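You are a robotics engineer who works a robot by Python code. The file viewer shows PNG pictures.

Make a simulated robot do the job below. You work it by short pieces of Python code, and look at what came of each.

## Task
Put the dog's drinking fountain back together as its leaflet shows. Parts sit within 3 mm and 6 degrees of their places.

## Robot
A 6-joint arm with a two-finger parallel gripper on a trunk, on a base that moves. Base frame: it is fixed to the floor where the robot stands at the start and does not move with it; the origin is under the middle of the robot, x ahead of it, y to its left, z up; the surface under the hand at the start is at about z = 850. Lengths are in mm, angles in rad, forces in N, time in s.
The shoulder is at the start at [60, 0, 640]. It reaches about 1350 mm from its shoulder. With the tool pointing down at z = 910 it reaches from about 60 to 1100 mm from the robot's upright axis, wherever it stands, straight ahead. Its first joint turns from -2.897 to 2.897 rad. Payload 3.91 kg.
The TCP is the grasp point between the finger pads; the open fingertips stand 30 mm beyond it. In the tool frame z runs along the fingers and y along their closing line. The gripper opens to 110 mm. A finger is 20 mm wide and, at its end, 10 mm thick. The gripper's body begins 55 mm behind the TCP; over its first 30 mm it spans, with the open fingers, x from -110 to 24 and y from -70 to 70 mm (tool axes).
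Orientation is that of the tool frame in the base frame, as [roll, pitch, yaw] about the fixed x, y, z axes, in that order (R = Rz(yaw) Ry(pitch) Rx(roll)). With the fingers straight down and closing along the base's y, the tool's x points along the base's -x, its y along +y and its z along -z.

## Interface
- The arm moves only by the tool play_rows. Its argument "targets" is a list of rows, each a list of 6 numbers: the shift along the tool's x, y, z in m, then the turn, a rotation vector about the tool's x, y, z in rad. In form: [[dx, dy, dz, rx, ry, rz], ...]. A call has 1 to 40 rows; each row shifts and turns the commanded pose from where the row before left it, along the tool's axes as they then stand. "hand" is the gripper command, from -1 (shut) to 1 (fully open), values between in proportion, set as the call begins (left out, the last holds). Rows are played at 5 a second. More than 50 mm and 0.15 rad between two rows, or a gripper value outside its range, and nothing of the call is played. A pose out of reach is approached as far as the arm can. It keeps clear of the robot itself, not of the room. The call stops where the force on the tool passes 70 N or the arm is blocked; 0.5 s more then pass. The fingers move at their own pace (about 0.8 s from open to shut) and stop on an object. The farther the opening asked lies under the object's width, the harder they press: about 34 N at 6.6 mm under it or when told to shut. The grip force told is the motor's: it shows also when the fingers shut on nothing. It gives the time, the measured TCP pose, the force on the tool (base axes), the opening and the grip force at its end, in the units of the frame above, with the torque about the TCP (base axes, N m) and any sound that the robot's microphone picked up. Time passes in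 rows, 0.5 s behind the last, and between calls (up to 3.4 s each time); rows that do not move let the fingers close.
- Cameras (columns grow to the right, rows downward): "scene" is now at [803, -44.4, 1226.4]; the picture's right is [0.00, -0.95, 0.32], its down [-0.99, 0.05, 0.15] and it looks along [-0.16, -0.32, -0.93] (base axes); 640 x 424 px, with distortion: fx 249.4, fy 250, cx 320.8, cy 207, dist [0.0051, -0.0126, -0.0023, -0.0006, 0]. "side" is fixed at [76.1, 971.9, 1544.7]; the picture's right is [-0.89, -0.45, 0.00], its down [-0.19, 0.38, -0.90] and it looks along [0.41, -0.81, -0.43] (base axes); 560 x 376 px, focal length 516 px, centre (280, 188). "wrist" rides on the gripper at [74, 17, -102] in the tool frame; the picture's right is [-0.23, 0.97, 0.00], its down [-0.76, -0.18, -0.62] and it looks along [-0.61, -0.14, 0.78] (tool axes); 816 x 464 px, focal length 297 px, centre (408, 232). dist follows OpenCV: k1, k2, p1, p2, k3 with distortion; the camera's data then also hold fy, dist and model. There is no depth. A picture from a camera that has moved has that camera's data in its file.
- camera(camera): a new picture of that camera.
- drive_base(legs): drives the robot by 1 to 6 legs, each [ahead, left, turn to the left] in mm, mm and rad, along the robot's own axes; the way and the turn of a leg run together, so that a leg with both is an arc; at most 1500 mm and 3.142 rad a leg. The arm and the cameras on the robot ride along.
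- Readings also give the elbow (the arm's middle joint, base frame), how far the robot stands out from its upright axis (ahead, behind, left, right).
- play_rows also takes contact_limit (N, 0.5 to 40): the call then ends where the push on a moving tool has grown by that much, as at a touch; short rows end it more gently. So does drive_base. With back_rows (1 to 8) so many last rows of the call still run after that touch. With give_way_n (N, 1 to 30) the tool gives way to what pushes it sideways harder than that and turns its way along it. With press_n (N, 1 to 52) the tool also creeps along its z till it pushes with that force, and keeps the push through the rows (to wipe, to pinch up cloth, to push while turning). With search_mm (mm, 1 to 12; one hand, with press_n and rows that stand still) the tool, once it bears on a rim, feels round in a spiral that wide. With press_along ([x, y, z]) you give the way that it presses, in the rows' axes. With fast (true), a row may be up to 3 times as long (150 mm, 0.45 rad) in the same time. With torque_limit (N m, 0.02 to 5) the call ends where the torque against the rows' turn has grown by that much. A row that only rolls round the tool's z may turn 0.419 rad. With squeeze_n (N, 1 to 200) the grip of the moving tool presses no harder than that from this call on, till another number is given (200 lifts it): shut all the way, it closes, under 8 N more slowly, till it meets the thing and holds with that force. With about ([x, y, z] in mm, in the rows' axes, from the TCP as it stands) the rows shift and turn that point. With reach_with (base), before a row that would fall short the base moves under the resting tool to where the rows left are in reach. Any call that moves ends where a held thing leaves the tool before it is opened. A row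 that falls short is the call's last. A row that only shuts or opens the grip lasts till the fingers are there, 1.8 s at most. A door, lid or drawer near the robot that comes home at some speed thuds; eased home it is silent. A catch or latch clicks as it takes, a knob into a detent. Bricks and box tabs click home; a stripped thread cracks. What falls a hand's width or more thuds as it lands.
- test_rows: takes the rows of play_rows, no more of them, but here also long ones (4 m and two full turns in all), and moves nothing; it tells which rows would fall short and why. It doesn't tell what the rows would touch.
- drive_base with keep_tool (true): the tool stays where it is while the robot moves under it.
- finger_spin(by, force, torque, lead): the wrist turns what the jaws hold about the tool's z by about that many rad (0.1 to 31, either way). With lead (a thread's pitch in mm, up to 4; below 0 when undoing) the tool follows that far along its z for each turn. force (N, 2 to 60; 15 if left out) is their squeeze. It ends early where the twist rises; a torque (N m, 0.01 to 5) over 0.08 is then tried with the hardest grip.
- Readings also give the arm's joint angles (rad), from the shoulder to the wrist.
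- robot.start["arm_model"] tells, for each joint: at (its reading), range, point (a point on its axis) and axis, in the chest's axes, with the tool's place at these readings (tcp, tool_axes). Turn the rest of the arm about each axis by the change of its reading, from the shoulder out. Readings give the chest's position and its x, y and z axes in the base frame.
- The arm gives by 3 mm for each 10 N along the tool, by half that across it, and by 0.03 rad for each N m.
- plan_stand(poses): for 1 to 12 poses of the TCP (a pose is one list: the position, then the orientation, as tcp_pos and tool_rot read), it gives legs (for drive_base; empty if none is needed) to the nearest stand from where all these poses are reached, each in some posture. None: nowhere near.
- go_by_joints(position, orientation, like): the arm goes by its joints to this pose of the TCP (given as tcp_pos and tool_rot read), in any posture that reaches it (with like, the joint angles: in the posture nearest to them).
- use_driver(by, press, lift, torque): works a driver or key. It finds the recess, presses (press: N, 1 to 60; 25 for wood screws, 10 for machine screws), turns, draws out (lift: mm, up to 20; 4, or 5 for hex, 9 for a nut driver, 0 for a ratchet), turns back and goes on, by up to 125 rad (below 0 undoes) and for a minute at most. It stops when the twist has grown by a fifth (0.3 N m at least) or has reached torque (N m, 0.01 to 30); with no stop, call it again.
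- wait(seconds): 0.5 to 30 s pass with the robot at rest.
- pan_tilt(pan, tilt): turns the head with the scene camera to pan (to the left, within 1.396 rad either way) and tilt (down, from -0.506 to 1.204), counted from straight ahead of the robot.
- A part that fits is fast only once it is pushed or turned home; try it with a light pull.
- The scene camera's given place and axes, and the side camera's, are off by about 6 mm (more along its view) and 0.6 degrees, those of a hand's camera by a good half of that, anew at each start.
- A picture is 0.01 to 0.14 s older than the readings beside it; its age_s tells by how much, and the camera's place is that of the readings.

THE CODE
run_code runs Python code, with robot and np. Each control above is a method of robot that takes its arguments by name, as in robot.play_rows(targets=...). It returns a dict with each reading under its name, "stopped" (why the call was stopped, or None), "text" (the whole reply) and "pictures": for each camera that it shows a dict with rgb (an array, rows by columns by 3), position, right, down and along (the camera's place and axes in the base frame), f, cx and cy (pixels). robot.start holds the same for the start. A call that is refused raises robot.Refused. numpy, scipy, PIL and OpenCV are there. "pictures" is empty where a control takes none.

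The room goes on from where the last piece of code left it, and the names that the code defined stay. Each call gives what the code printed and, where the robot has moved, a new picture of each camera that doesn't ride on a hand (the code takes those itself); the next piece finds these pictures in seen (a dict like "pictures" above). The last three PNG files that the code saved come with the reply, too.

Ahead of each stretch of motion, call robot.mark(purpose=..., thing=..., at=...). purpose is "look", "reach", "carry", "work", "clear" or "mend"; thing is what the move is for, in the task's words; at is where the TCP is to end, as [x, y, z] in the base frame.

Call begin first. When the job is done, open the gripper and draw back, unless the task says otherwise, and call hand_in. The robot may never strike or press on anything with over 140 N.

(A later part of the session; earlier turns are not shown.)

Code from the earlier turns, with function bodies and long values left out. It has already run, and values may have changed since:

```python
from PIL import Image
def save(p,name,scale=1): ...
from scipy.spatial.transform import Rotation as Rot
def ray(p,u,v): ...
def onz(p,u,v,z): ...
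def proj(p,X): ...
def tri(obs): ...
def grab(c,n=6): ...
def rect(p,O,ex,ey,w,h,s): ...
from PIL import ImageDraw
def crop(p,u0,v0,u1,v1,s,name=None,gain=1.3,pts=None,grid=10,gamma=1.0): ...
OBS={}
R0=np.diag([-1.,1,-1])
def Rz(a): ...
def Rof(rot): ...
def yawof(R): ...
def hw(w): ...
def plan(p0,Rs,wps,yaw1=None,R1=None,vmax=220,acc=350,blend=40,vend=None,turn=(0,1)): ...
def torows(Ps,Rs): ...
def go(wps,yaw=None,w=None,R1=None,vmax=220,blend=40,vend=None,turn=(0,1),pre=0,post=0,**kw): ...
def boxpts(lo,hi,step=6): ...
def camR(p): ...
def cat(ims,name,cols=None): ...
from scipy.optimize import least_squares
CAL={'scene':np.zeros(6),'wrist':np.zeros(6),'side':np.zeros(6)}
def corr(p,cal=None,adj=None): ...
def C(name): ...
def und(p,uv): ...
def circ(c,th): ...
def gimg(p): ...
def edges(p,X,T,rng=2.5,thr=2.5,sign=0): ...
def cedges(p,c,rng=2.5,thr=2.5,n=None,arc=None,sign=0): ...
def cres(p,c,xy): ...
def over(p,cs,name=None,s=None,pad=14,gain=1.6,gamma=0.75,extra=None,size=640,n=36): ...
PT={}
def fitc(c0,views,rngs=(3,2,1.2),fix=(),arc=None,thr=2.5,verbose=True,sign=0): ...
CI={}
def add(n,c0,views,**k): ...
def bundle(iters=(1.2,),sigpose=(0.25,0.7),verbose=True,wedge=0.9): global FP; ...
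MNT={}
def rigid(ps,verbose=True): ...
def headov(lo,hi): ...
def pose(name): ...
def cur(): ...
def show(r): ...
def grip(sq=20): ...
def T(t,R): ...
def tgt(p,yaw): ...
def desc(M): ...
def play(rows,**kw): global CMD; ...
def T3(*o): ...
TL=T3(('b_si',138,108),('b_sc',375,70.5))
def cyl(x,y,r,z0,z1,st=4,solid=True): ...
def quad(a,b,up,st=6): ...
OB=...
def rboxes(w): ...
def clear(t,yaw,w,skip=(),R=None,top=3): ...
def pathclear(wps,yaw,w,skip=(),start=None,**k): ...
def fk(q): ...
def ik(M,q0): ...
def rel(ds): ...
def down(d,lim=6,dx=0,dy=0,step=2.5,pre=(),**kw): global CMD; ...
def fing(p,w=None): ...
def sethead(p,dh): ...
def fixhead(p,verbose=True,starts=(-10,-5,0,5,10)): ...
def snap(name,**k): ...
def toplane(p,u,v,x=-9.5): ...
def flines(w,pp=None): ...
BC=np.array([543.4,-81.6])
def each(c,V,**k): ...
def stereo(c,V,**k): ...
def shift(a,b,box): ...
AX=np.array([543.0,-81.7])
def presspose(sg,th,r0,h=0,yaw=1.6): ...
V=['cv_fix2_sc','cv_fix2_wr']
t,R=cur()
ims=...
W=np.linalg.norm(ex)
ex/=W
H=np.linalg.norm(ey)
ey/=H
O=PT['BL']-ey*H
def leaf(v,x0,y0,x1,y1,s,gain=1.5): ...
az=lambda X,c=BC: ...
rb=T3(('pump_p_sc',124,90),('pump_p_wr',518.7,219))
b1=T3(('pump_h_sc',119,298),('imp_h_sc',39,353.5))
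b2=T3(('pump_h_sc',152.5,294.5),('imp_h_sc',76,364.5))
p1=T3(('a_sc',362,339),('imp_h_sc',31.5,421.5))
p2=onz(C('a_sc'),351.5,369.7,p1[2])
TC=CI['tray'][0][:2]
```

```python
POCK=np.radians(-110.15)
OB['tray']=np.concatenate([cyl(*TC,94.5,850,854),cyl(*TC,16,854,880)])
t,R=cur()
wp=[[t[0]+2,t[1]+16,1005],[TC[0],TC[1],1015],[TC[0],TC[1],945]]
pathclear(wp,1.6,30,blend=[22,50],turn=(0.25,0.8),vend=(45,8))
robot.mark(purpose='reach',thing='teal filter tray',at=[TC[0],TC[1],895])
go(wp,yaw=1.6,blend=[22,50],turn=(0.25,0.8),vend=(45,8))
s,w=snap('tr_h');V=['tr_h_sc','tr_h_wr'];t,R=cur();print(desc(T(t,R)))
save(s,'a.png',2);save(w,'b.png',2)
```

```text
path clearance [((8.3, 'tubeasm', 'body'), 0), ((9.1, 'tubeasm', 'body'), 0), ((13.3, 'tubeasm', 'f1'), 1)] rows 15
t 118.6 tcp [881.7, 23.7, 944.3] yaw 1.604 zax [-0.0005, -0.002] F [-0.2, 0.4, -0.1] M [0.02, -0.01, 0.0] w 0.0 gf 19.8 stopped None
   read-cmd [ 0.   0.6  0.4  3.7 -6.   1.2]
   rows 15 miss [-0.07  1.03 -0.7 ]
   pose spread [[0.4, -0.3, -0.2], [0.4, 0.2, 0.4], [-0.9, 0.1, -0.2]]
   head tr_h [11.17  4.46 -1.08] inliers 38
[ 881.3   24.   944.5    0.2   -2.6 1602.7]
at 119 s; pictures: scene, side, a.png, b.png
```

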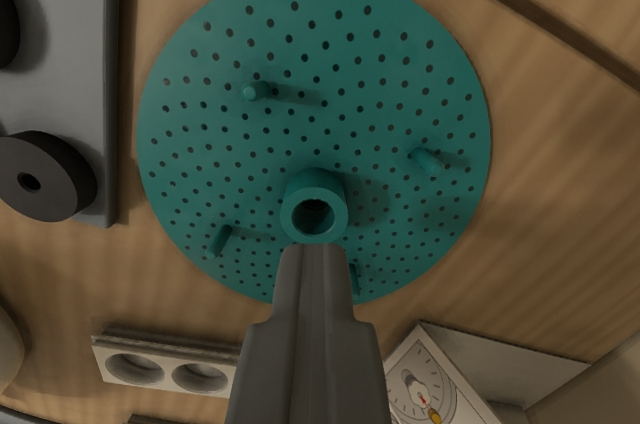

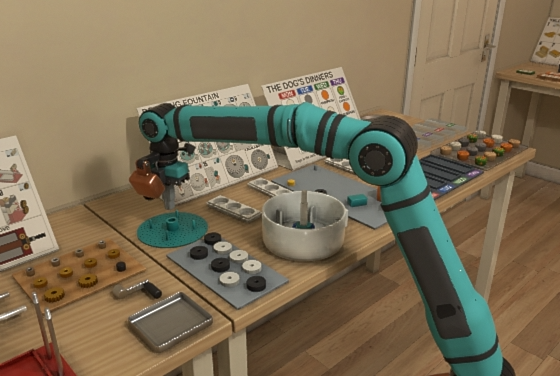

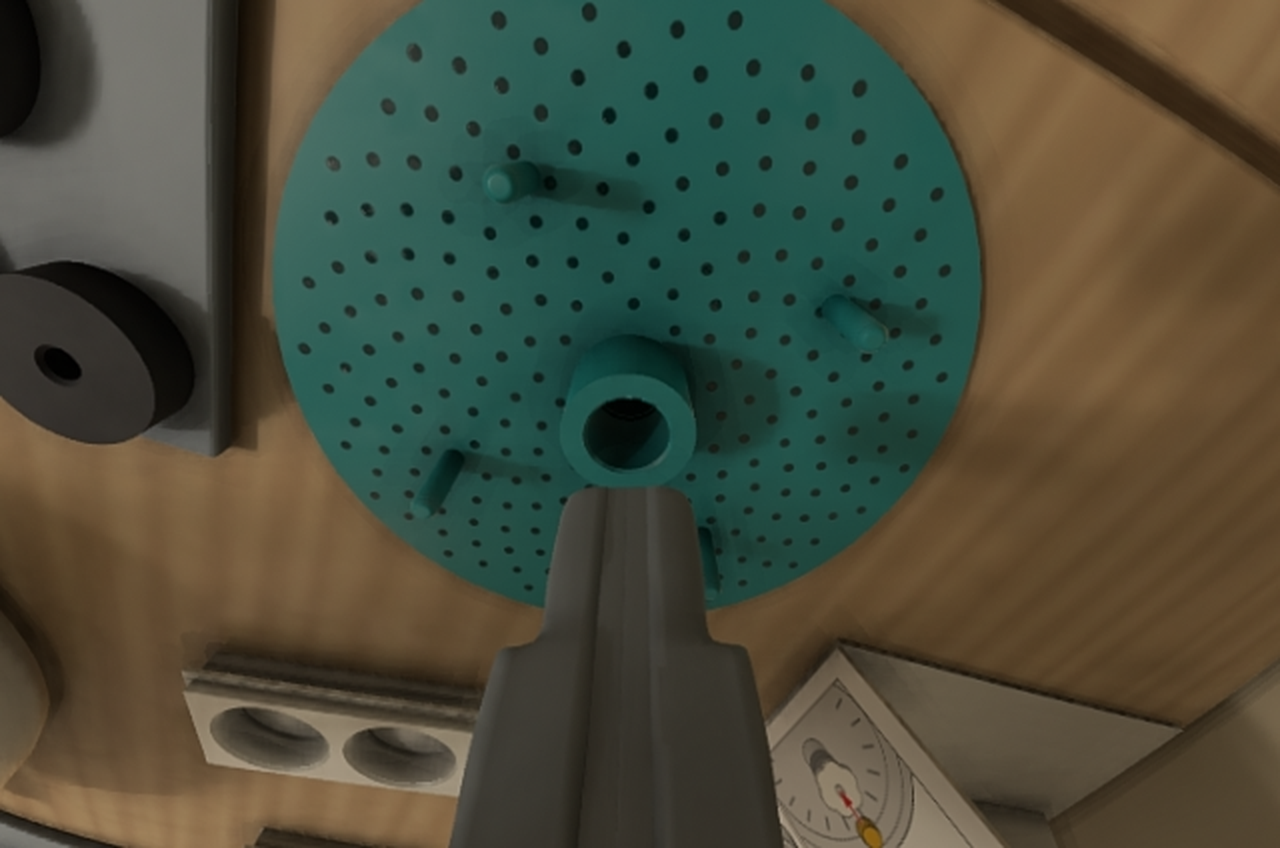

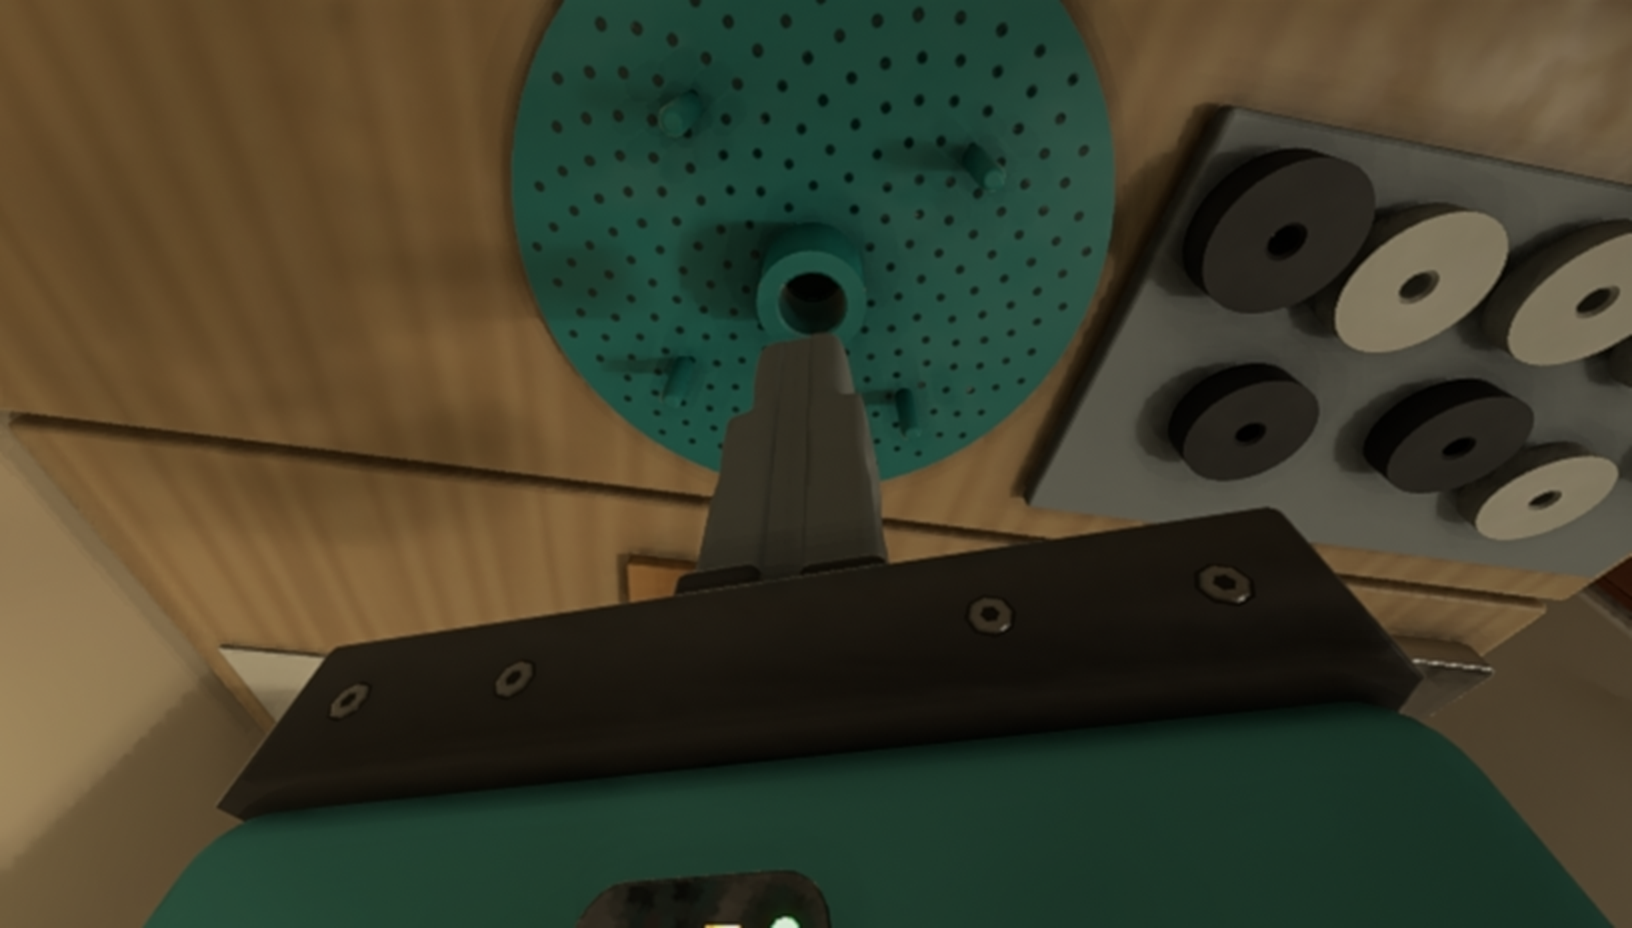

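```python
ho=fitc([*TC,879.5,16],V,rngs=(4,2,1.2));hi=fitc([*ho[:3],10],V,rngs=(3,2,1.2));to=fitc([*ho[:2],853,94.3],V,rngs=(4,2,1.2))
PEG=[]
for o in [((V[0],249,91.8),(V[1],456,215.5)),((V[0],437,169.5),(V[1],336.5,199.5)),((V[0],210,254.5),(V[1],497,90))]:
    X=T3(*o);PEG.append(X);print('peg',az(X,ho),np.hypot(*(X[:2]-ho[:2])))
X=onz(C(V[1]),337,60,PEG[0][2]);print(X,az(X,ho))
for n,uv in dict(k1=(173,212),k2=(107,221),k3=(95.5,283.5),k4=(85.5,368)).items():
    X=onz(C('a_sc'),*uv,870.5);vs=['a_sc','c_sc']+{'k1':['tr_h_wr','c_wr','tr_h_sc'],'k2':['tr_h_wr','c_wr'],'k3':['tr_h_wr','pump_p_wr'],'k4':[]}[n]
    add(n,[*X,22.3],vs,arc=-1.4,rngs=(4,2,1.2))
cat([over(C(v),[ho,hi,to]+[[*p,3] for p in PEG],pad=10,size=900,gain=2,n=60) for v in V],'a.png')
```

```text
[880.72  21.66 879.58  15.97] [(65, 0.23), (49, 0.31)]
[880.05  21.75 879.58   9.73] [(58, 0.42), (50, 0.26)]
[880.49  21.92 852.38  94.58] [(25, 0.74), (45, 0.1)]
[855.92  74.49 877.24] [-1.2 -0.3 -0.6 -0.1]
peg 115.14156745278835 58.365014234904535
[932.58  45.89 878.68] [-2.2 -0.1 -1.2  0.6]
peg 25.04358377384124 57.24780247655176
[827.39  -1.99 877.99] [-0.8 -0.  -0.8 -0.1]
peg -156.08382340623172 58.33372129164916
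[904.07 -30.98 877.24] -66.07558302226018
k1 [744.24  33.21 870.97  22.24] [(30, 0.3), (29, 0.21), (35, 0.18), (25, 0.28), (5, 0.48)]
k2 [738.06 103.4  870.64  22.64] [(33, 0.21), (30, 0.27), (33, 0.23), (32, 0.16)]
k3 [662.05 124.96 871.07  21.97] [(33, 0.47), (25, 0.13), (38, 0.45), (39, 0.09)]
k4 [549.19 154.18 868.13  22.06] [(31, 0.07), (21, 0.11)]
at 119 s; pictures: a.png
```

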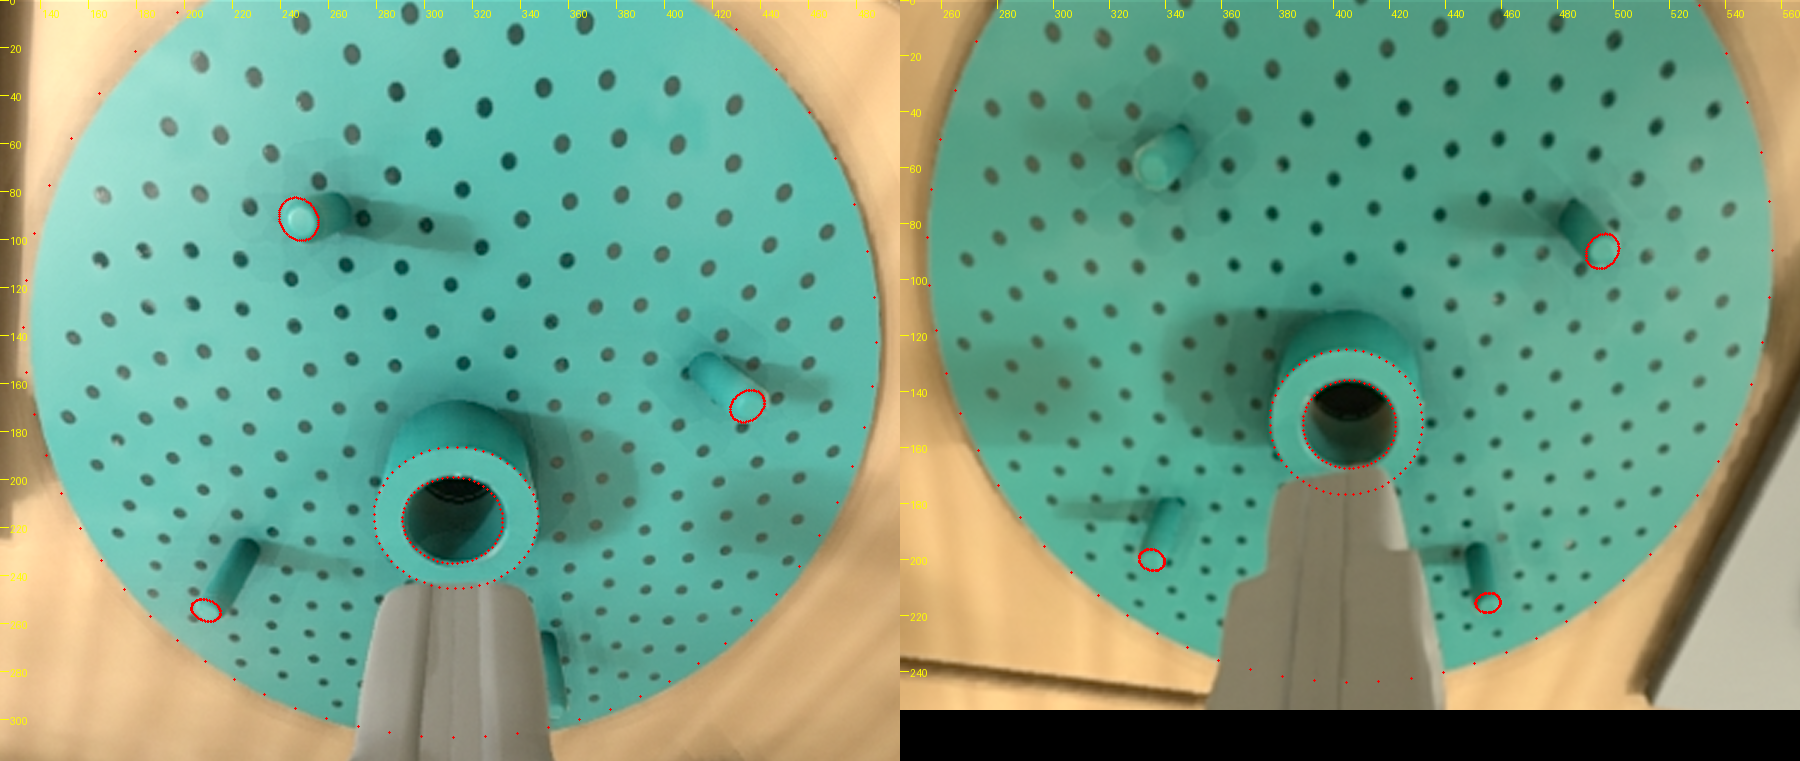

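```python
from scipy import ndimage as ndi
from scipy.spatial import cKDTree
def dots(v,cen,z,rmin=22,rmax=90):
    p=C(v);g=OBS[v]['f32'][...,1];bg=ndi.median_filter(g,15);d=(bg-g)/(bg+3);lab,n=ndi.label(d>0.16);out=[]
    for i,sl in enumerate(ndi.find_objects(lab)):
        m=lab[sl]==i+1
        if not 4<=m.sum()<=90: continue
        hh,ww=m.shape
        if max(hh,ww)>1.8*min(hh,ww): continue
        vv,uu=np.mgrid[sl];wt=d[sl]*m;u_,v_=(uu*wt).sum()/wt.sum(),(vv*wt).sum()/wt.sum();X=onz(p,u_,v_,z)
        if rmin<np.hypot(*(X[:2]-cen))<rmax: out.append([u_,v_,X[0],X[1]])
    return np.array(out)
A,B=dots(V[0],ho[:2],853.5),dots(V[1],ho[:2],853.5)
dd,ii=cKDTree(B[:,2:]).query(A[:,2:]);m=dd<3.5;A,B=A[m],B[ii[m]];print(m.sum(),(A[:,2:]-B[:,2:]).mean(0))
p=OBS[V[0]];R=Rof(p['rot']);q={k:v for k,v in p.items()};sethead(q,[0,0]);pw=C(V[1])
X,Tn=flines(p['width']-1.08);E,ok,b=edges(corr(p),X@R.T+p['tcp'],Tn@R.T,2,2)
def f(x):
    c=corr(q,{'scene':CAL['scene']+x[:6]});Xd=np.array([onz(pw,u,v,x[6]) for u,v in B[:,:2]])
    X,Tn=flines(p['width']+x[7]);Xw=X@R.T+p['tcp'];uv=proj(c,Xw);t=proj(c,Xw+0.05*Tn@R.T)-uv;t/=np.linalg.norm(t,axis=1,keepdims=True);d=E-uv
    return np.r_[(proj(c,Xd)-A[:,:2]).ravel(),(d[:,0]*t[:,1]-d[:,1]*t[:,0])[ok],x[:3]*0.05,x[3:6]*0.02]
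so=least_squares(f,np.r_[np.zeros(6),853.5,-1],loss='cauchy',f_scale=0.4);print(so.x,np.median(np.abs(so.fun)))
Rc=camR(q);print('pivot model',Rc.T@(p['position']-q['position']),Rot.from_matrix(Rc.T@camR(p)).as_rotvec()*1000)
```

```text
160 [ 0.82 -0.6 ]
[  1.44   0.61  -0.34  -1.81   2.62   0.94 853.94  -0.91] 0.07749654926676255
pivot model [1.06 0.43 0.1 ] [-4.47  9.82  5.33]
at 119 s; pictures: none, as the robot has not moved
```

```python
def sethead(p,dh):
    R=Rof(p['rot']);tx,ty=dh[0]*0.13,dh[1]*0.137;Rc=R@MNT['scene'][1]
    p['position']=p['tcp']+R@MNT['scene'][0]+Rc@[tx,ty,-0.24*tx]
    p['right'],p['down'],p['along']=(Rc@Rot.from_rotvec(np.array([-3*ty,1.8*tx,0.65*tx])/1000).as_matrix()).T;p['dh']=np.array(dh[:2])
for k,p in OBS.items():
    if k.endswith('_sc') and 'raw' in p: fixhead(p,k in('tr_h_sc','pump_h_sc','tu_p_sc'),starts=(p['dh'][0],))
ho=fitc(ho,V,rngs=(2,1.2));hi=fitc([*ho[:3],10],V,rngs=(3,2,1.2))
c=ho.copy()
go([[c[0],c[1],920],[c[0],c[1],895]],w=52,vmax=80,vend=(40,8))
s,w=snap('tr_g0');V=['tr_g0_sc','tr_g0_wr'];t,R=cur();print(desc(T(t,R)))
c1=fitc(c,V,rngs=(6,3,1.2));o=R.T@(c1[:3]-t);print(o)
cat([over(C(v),[c1],pad=70,size=700,gain=1.8) for v in V],'a.png')
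```

```text
head pump_h [-0.52  4.47  0.01] inliers 47
   head tu_p [12.67  4.2   0.1 ] inliers 34
   head tr_h [11.42  4.36 -0.93] inliers 33
[880.41  21.74 879.57  16.05] [(63, 0.13), (52, 0.11)]
[880.13  21.9  879.15   9.74] [(58, 0.27), (50, 0.32)]
t 119.9 tcp [882.6, 22.3, 895.4] yaw 1.604 zax [-0.0019, 0.0079] F [-0.4, -0.8, -0.4] M [-0.02, 0.02, 0.02] w 51.9 gf 0.1 stopped None
   read-cmd [2.  1.2 1.  2.5 1.3 1.2]
   rows 5 miss [2.19 0.56 0.4 ]
   pose spread [[1.4, -0.5, 0.3], [0.3, -0.4, -0.1], [-1.7, 0.9, -0.2]]
   head tr_g0 [ 8.62  3.65 -0.73] inliers 37
[ 881.2   22.8  895.1   -1.9    6.1 1603.3]
[880.02  22.27 879.86  16.04] [(66, 0.11), (51, 0.46)]
[ 0.6   1.2  15.26]
at 120 s; pictures: scene, side, a.png
```

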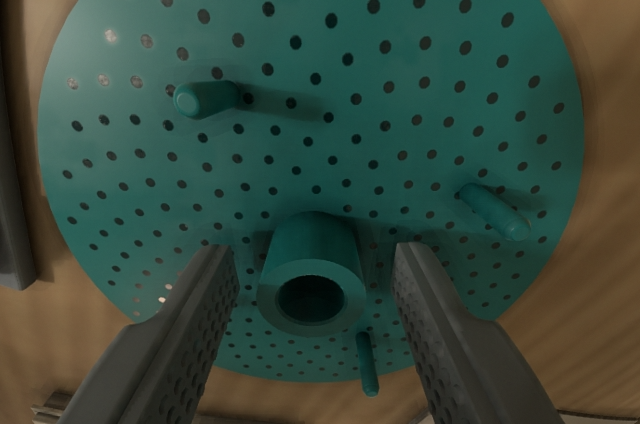

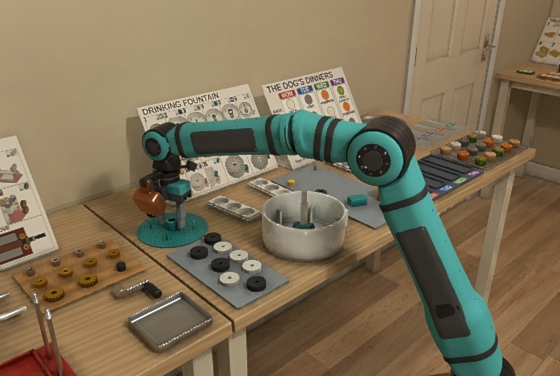

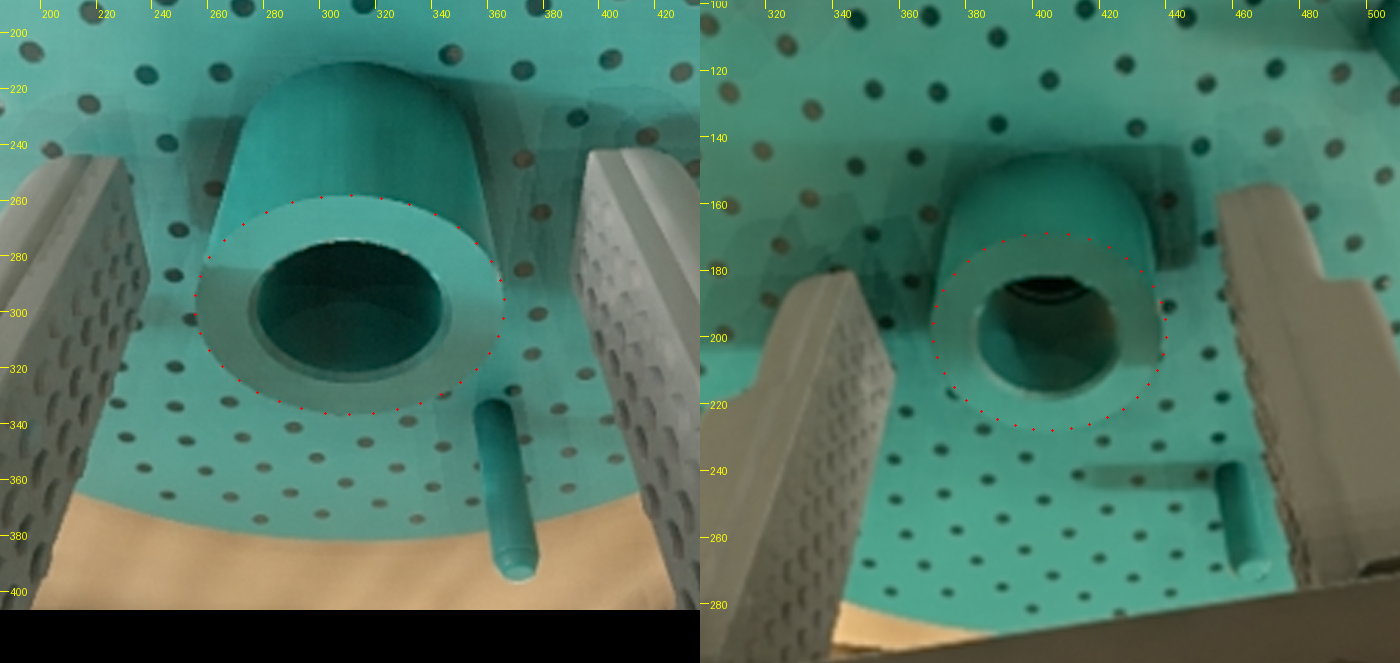

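```python
grip(25)
OB.pop('tray');AX=np.array([543.2,-81.7])
t,R=cur();off=(Rz(1.603)@R0@[o[0],0,0])[:2]
robot.mark(purpose='carry',thing='teal filter tray',at=[*(AX-off),1049])
wp=[[t[0],t[1],1068],[*(AX-off),1068],[*(AX-off),1049]]
go(wp,blend=[90,12],vend=(35,10),vmax=200)
s,w,d=snap('tr_p',cams=('scene','wrist','side'));V=['tr_p_sc','tr_p_wr'];t,R=cur();print(desc(T(t,R)))
h1=fitc([*(t+R@[o[0],0,o[2]]),16],V);print(R.T@(h1[:3]-t))
A,B=dots(V[0],h1[:2],h1[2]-25.7),dots(V[1],h1[:2],h1[2]-25.7);dd,ii=cKDTree(B[:,2:]).query(A[:,2:]);m=dd<3.5;A,B=A[m],B[ii[m]]
Xs=np.array([tri([(C(V[0]),*a[:2]),(C(V[1]),*b[:2])])[0] for a,b in zip(A,B)])
pl=least_squares(lambda x:(Xs[:,:2]-h1[:2])@x[:2]+x[2]-Xs[:,2],[0,0,h1[2]-25],loss='cauchy',f_scale=0.3).x;print('plate slope mrad',pl[:2]*1000,pl[2],len(Xs))
print('needed',AX-h1[:2])
save(w,'b.png',2);crop(d,250,120,360,240,8,'a.png')
```

```text
t 121.1 tcp [881.0, 22.0, 895.0] yaw 1.604 zax [-0.0039, 0.0079] F [0.2, -0.3, -0.5] M [-0.01, 0.01, 0.01] w 31.5 gf 22.2 stopped None
    mean force: [-0.11, 0.02, -0.07]
   read-cmd [0.4 0.9 0.6 0.5 1.3 1.2]
t 124.9 tcp [542.8, -82.6, 1049.7] yaw 1.604 zax [-0.0016, 0.0009] F [-0.2, -0.7, -0.8] M [0.01, -0.04, 0.01] w 31.5 gf 22.9 stopped None
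   read-cmd [ 0.  -1.2  1.  -1.1  2.2  1.2]
   rows 17 miss [-0.38 -1.5   0.7 ]
   pose spread [[0.6, -0.7, 0.1], [0.1, -0.4, 0.0], [-0.7, 1.1, -0.2]]
   head tr_p [12.85  3.93  0.1 ] inliers 32
[ 542.2  -81.9 1049.6   -1.9   -0.9 1603.4]
[ 542.18  -82.38 1034.42   16.07] [(65, 0.1), (49, 0.35)]
[ 0.5  -0.03 15.14]
plate slope mrad [ 2.31 -7.35] 1008.6014572002532 98
needed [1.02 0.68]
at 125 s; pictures: scene, side, b.png, a.png
```

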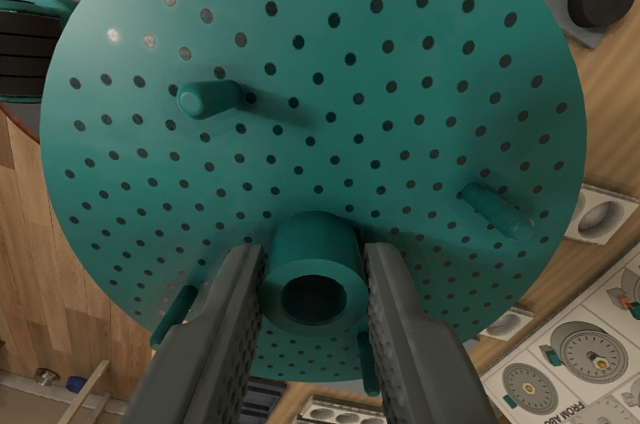

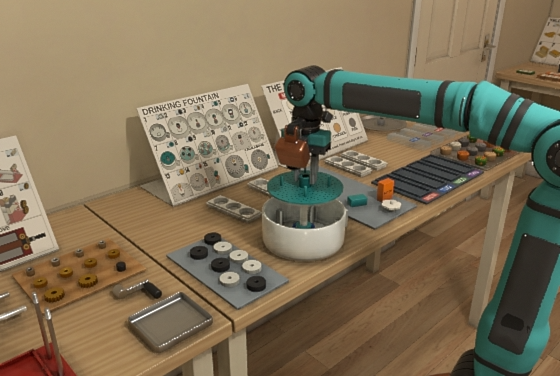

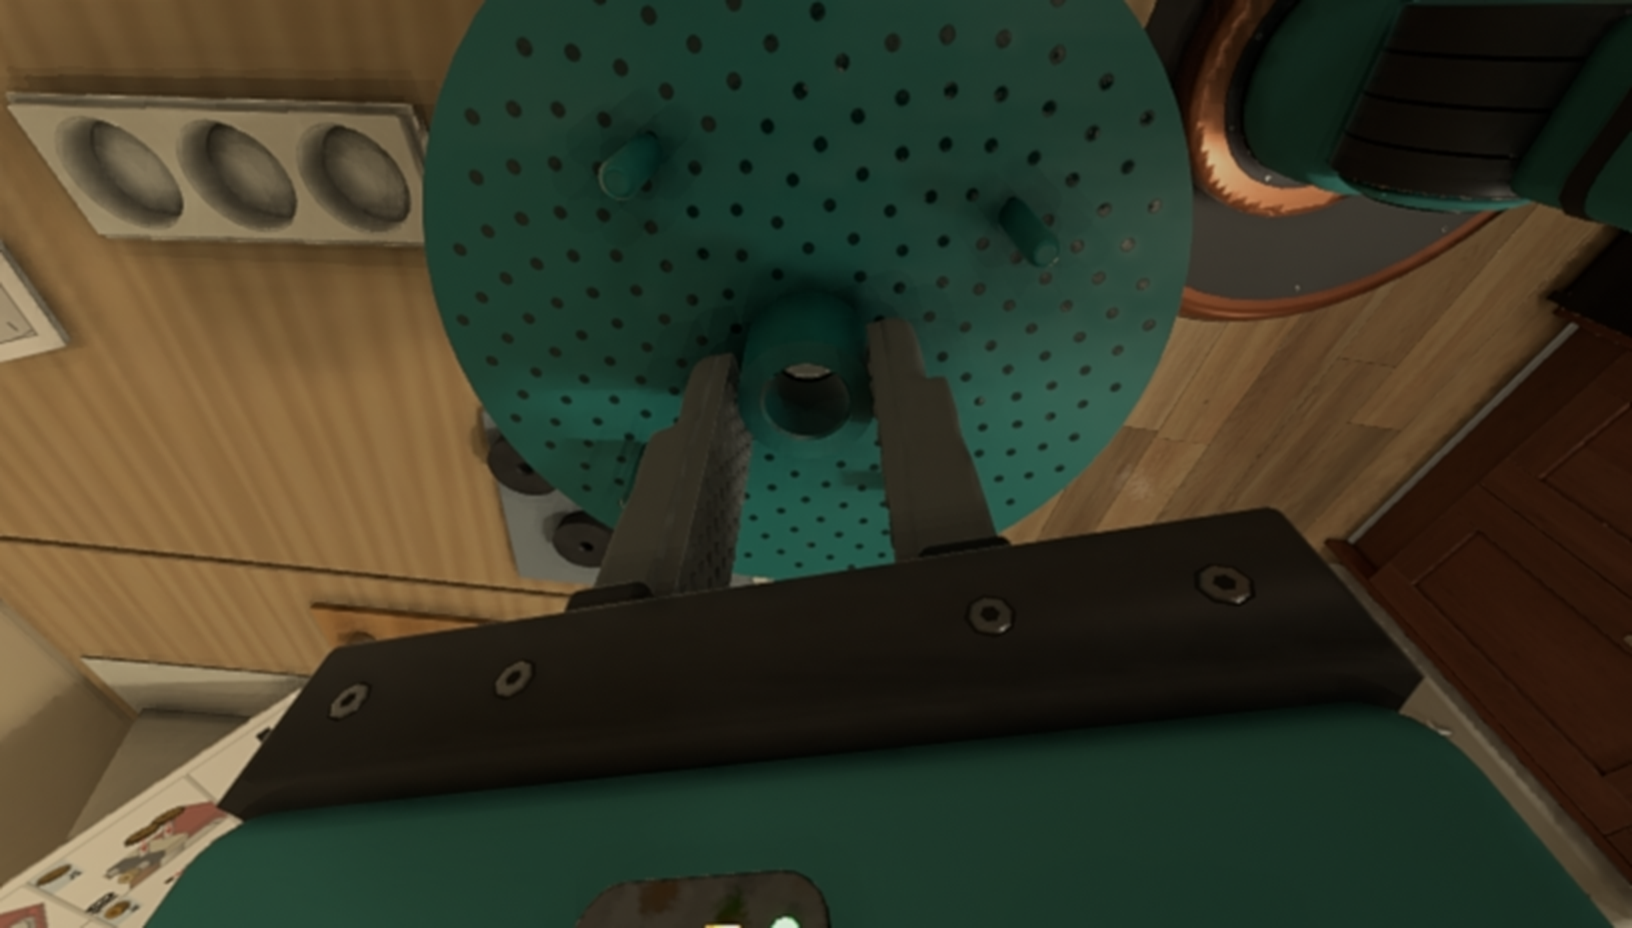

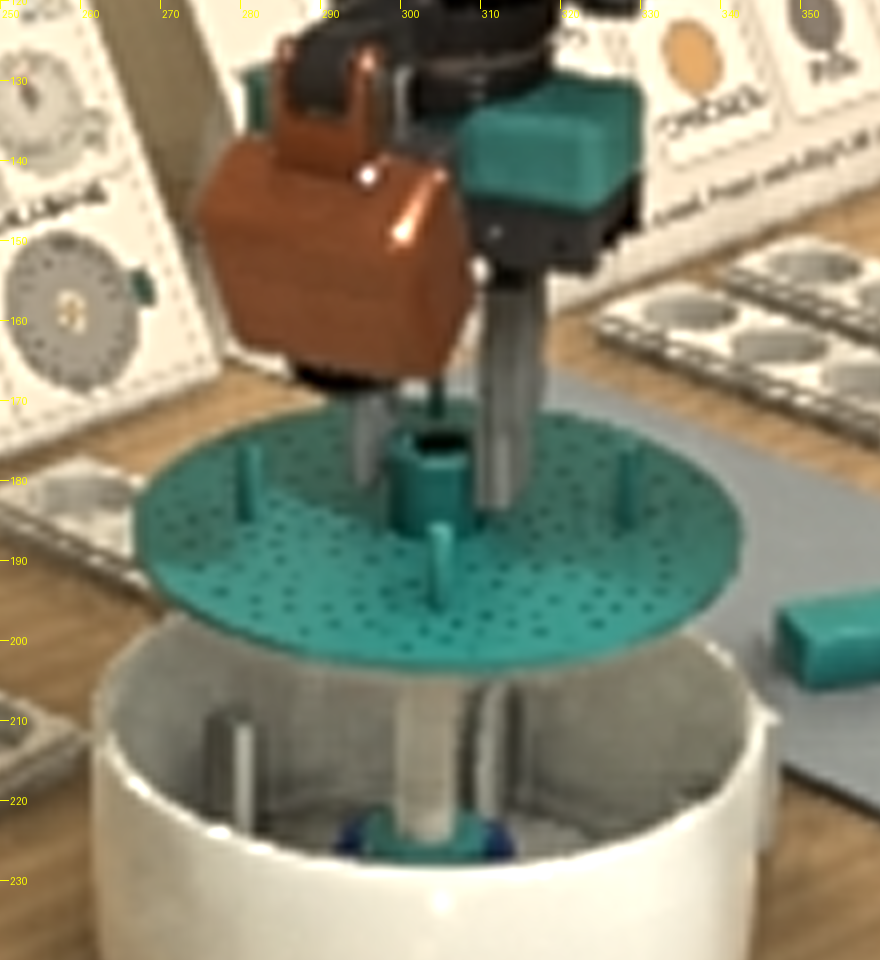

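```python
down(37.5,3,dx=0.8,dy=0.7,step=4.2)
s,w=snap('tr_p2');V=['tr_p2_sc','tr_p2_wr'];t,R=cur();print(desc(T(t,R)))
h1=fitc([*(t+R@[0.5,0,15.14]),16],V);tt=fitc([*AX,996.5,6.1],V,rngs=(4,2,1.2));print('needed',tt[:2]-h1[:2])
cat([over(C(v),[h1,tt],pad=15,size=750,gain=2) for v in V],'a.png')
```

```text
t 127.1 tcp [542.5, -80.9, 1009.6] yaw 1.604 zax [-0.0016, 0.0009] F [-1.0, 0.1, -1.1] M [0.0, -0.02, 0.02] w 31.5 gf 22.4 stopped None
   read-cmd [-1.1 -0.2 -1.6 -1.1  2.2  1.2]
   pose spread [[0.0, -0.5, -1.3], [0.9, -0.1, 0.2], [-0.9, 0.7, 1.1]]
   head tr_p2 [12.79  4.18  0.05] inliers 33
[ 542.5  -80.4 1010.9   -2.5   -1.1 1603.4]
[542.48 -80.94 995.78  16.08] [(66, 0.16), (49, 0.36)]
[542.62 -81.64 994.85   6.14] [(55, 0.12), (38, 0.24)]
needed [ 0.14 -0.7 ]
at 127 s; pictures: scene, side, a.png
```

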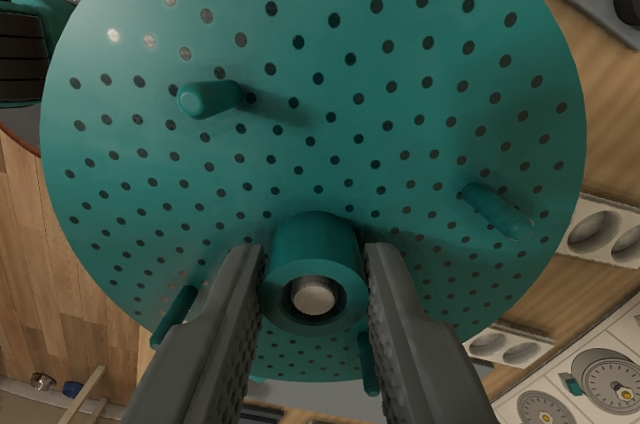

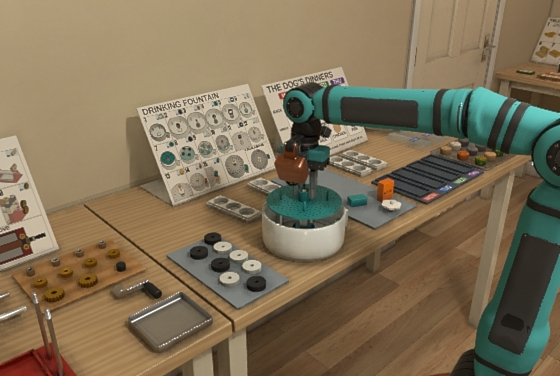

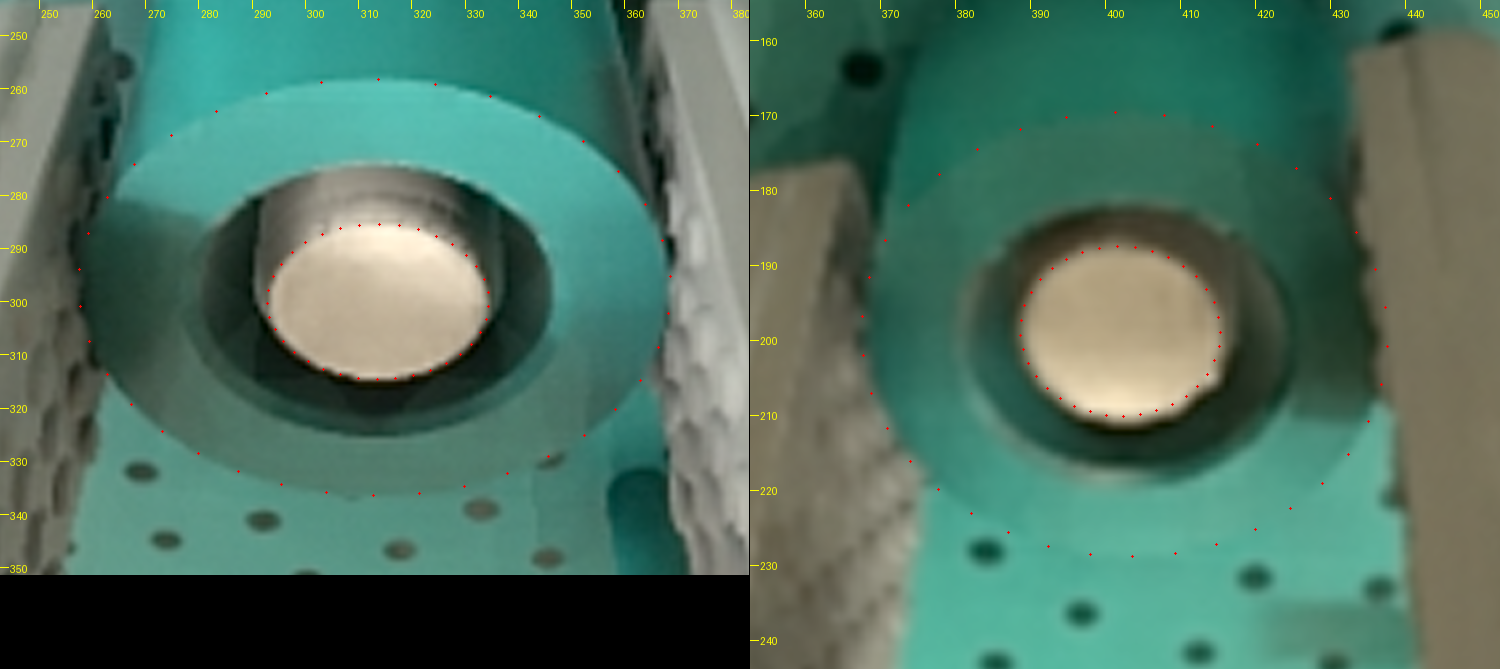

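```python
robot.mark(purpose='carry',thing='teal filter tray',at=[542.7,-81.1,948])
down(67,4,dx=0.2,dy=-0.25,step=4)
s,w=snap('tr_p3');V=['tr_p3_sc','tr_p3_wr'];t,R=cur();print(desc(T(t,R)))
h1=fitc([*(t+R@[0.5,0,15.14]),16],V,arc=1.8)
save(w,'b.png',2)
```

```text
t 131.2 tcp [543.7, -81.5, 950.8] yaw 1.604 zax [-0.0016, 0.0009] F [-0.9, 0.3, -1.7] M [-0.03, 0.01, 0.02] w 31.5 gf 22.5 stopped stopped in row 17: the force on the tool changed by as much as was asked; the commanded pose now lies on the row's line, as far along as the tool got
    stopped in row 17: the force on the tool changed by as much as was asked; the commanded pose now lies on the row's line, as far along as the tool got
   read-cmd [-0.3 -0.5  6.6 -1.1  2.2  1.2]
   pose spread [[0.4, -0.9, 0.7], [-0.1, 0.3, -0.8], [-0.3, 0.7, 0.1]]
   head tr_p3 [12.64  4.6   0.06] inliers 31
[ 543.3  -80.6  950.1   -1.8   -0.9 1603.3]
[543.31 -81.11 935.24  16.06] [(40, 0.17), (32, 0.23)]
at 131 s; pictures: scene, side, b.png
```

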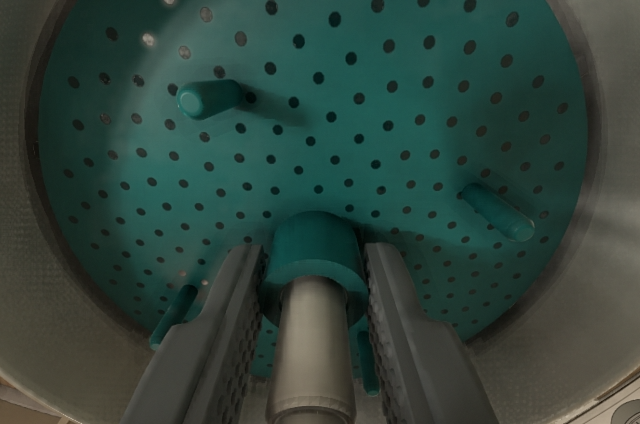

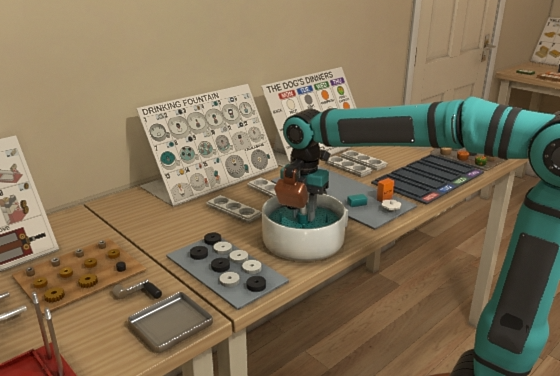

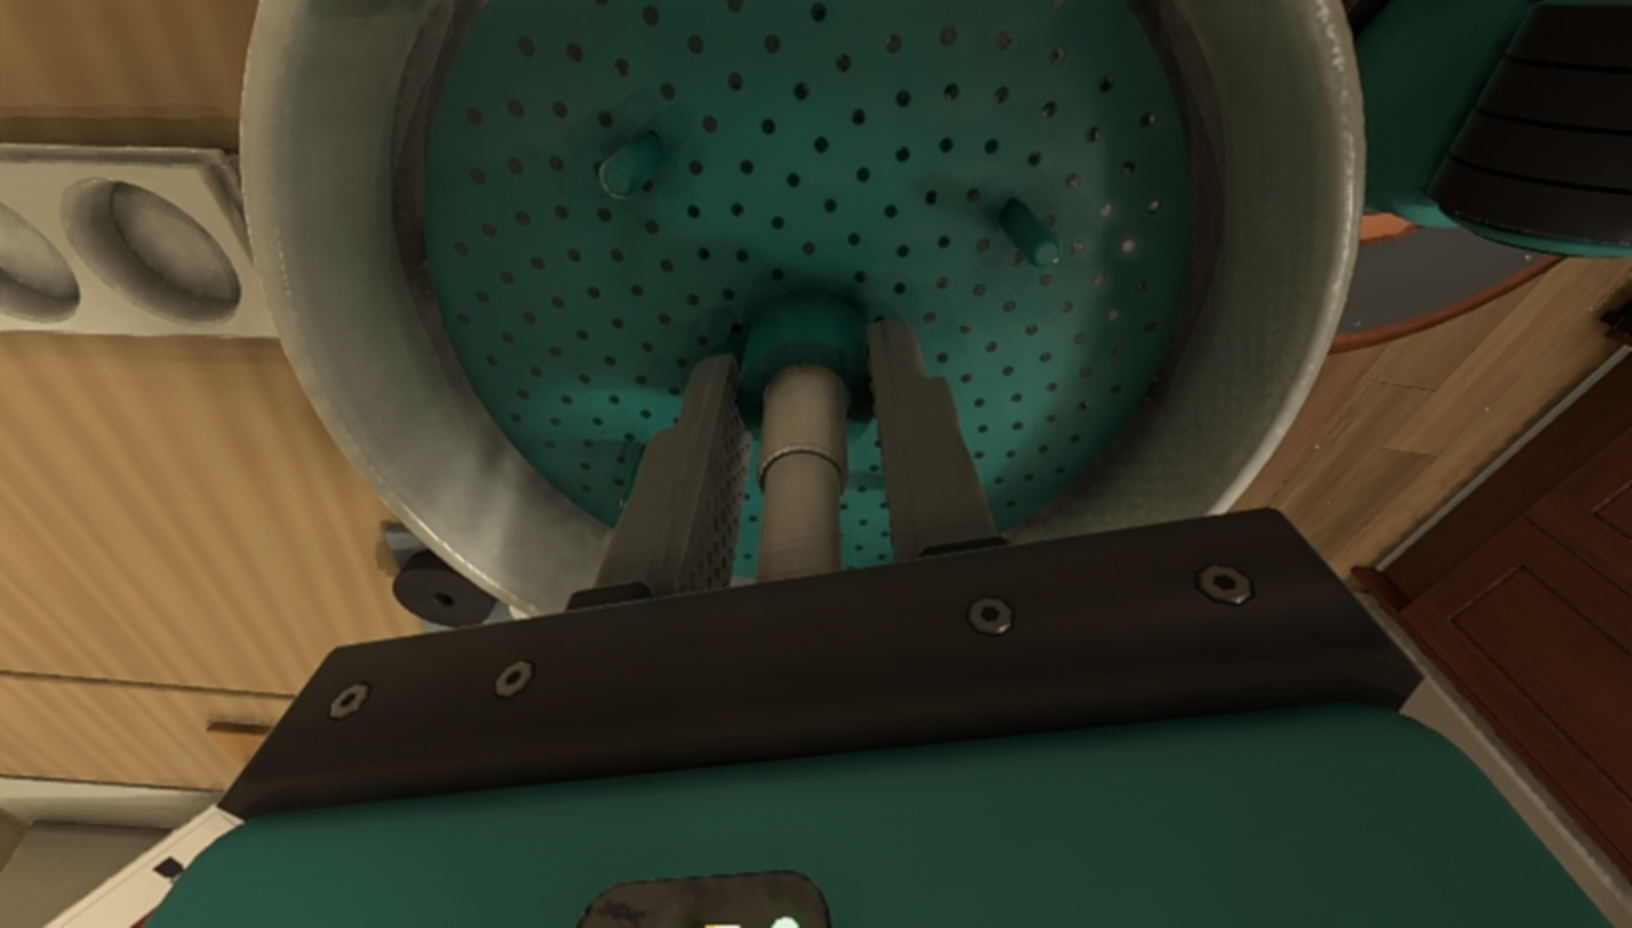

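```python
DISC={n:CI[n][0].copy() for n in('k1','k2','k3','k4','w1','w2','w3','w4')}
for n,c in DISC.items(): c[2]=871 if n[0]=='k' else 868;OB[n]=cyl(c[0],c[1],22.3,856,c[2],2.5)
OB['tubeasm']=np.concatenate([cyl(*AX,16,905,935,2),cyl(*AX,9,935,965,2),cyl(*AX,7,965,996,2)]);OB.pop('pumpasm')
PAZ=np.radians([114.5,24.5,-65.5,-155.5]);PXY=[AX+58*np.array([np.cos(a),np.sin(a)]) for a in PAZ]
ys=np.arange(-2.6,2.1,0.2)
print('yaw ',' '.join('%4.1f'%y for y in ys))
for n,c in DISC.items():
    skip=[n]+([k for k in DISC if k[0]=='k'] if n[0]=='w' else [])
    print(n,' ',' '.join('%4.0f'%clear(np.array([c[0],c[1],889]),y,54,skip)[0][0] for y in ys))
for i,p in enumerate(PXY): print('p%d  '%i,' '.join('%4.0f'%clear(np.array([*p,942]),y,54)[0][0] for y in ys))
```

```text
yaw  -2.6 -2.4 -2.2 -2.0 -1.8 -1.6 -1.4 -1.2 -1.0 -0.8 -0.6 -0.4 -0.2  0.0  0.2  0.4  0.6  0.8  1.0  1.2  1.4  1.6  1.8  2.0
k1      0    0    0    0    0    0    0    7   12   18   16   11    9   10    7    0    0    0    0    0    0    0    2    8
k2     11   15   16   16   16   15    7    2    0    0    0    0    2    7   10    9   12   17   15   16   16   12    6    1
k3      1    1    1    0    2    7   12    9    2    0    0    0    0    0    0    3    0    1    1    0    3    9   12    7
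k4     11   12   10    8    5    4    5    4    5   10   16   24   24   17   12   10   12   11   11    7    4    5    5    4
w1      5    1    0    0    0    0    0    4   11   18   24   29   31   25   19   13    6    0    0    0    0    0    1    6
w2      0    0    0    0    0    0    0    4    7    7   10    8    6   10   12    4    0    0    0    0    0    0    1    6
w3     20   27   33   39   40   35   29   22   15   10    7    8    8    7   10   15   22   29   35   40   39   33   27   20
w4      0    0    0    0    0    0    0    0   11   10    7    8    8    7    9    4    0    0    0    0    0    0    3   10
p0      0    0    0    0    1    0    0    0    0    0    0    0    0    0    0    0    0    0    0    0    1    5   10   16
p1      0    0    0    1    0    0    0    0    0    0    0    0    2    6   10   16   12    7    3    0    0    0    0    0
p2      0    0    0    0    0    5   10   15   12    7    3    0    0    0    0    0    0    0    0    0    1    0    0    0
p3     12    7    3    0    0    0    0    0    0    0    0    0    1    0    0    0    0    0    0    0    0    0    0    0
at 131 s; pictures: none, as the robot has not moved
```

```python
V=['tr_p_sc','tr_p_wr'];hc=fitc([542.18,-82.38,1034.4,16],V,verbose=False)
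def plz(X): return (X[...,:2]-hc[:2])@pl[:2]+pl[2]
def onpl(p,u,v,h=0):
    z=pl[2]+h
    for _ in range(3): X=onz(p,u,v,z);z=plz(X)+h
    return X
MAP=[]
for v in V:
    A=dots(v,hc[:2],pl[2]);MAP.append(np.array([onpl(C(v),*a[:2])[:2] for a in A]))
dd,ii=cKDTree(MAP[1]).query(MAP[0]);m=dd<2;print(len(MAP[0]),len(MAP[1]),m.sum(),np.abs(MAP[0][m]-MAP[1][ii[m]]).mean(0))
cen=hc[:2]-np.array([-pl[0],-pl[1]])*25.8
allp=np.concatenate([(MAP[0][m]+MAP[1][ii[m]])/2,MAP[0][~m],np.delete(MAP[1],ii[m],0)])-cen
rr=np.hypot(*allp.T);aa=np.degrees(np.arctan2(allp[:,1],allp[:,0]))
print(np.histogram(rr,np.arange(22,92,1))[0])
tops=[onpl(C(V[0]),190,101.5,24.4),onpl(C(V[0]),519,229,24.4),onpl(C(V[1]),307.7,90,24.4),onpl(C(V[1]),523.5,126,24.4)]
ims=[]
for X,v in zip(tops,[V[0],V[0],V[1],V[1]]):
    c=fitc([*X,2.0],[v],fix=(2,),rngs=(3,2,1.2),thr=1.5);q=c[:2]-(cen+np.array([-pl[0],-pl[1]])*24.4);print(np.hypot(*q),np.degrees(np.arctan2(q[1],q[0])))
    ims.append(over(C(v),[c,[*c[:2],c[2]-24.4,3.3]],pad=10,size=450,gain=2.4))
cat(ims,'a.png',4)
im=Image.new('RGB',(800,800),'white');dr=ImageDraw.Draw(im)
for x,y in allp: dr.ellipse([400+4*x-3,400-4*y-3,400+4*x+3,400-4*y+3],fill='black')
im.save('b.png')
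```

```text
147 191 93 [0.25 0.18]
[1 2 2 2 2 2 2 2 2 3 2 2 4 2 3 3 4 3 3 3 3 4 3 4 4 3 3 3 3 4 4 5 3 4 4 3 5 4 3 5 3 5 6 3 4 6 5 3 6 4 4 4 6 5 6 4 4 3 6 5 5 5 4 6 4 4 2 0 0]
[ 517.64  -29.46 1032.56    1.83] [(30, 0.12)]
58.34579099706567 114.87641554124909
[ 594.92  -58.08 1032.94    2.58] [(24, 0.18)]
58.06674499102826 24.75161876389927
[ 566.45 -135.13 1033.45    2.25] [(20, 0.2)]
58.05368996475705 -65.29555187314389
[ 489.35 -106.32 1033.06    2.12] [(17, 0.24)]
58.00783654063941 -155.6318620499207
at 131 s; pictures: a.png, b.png
```

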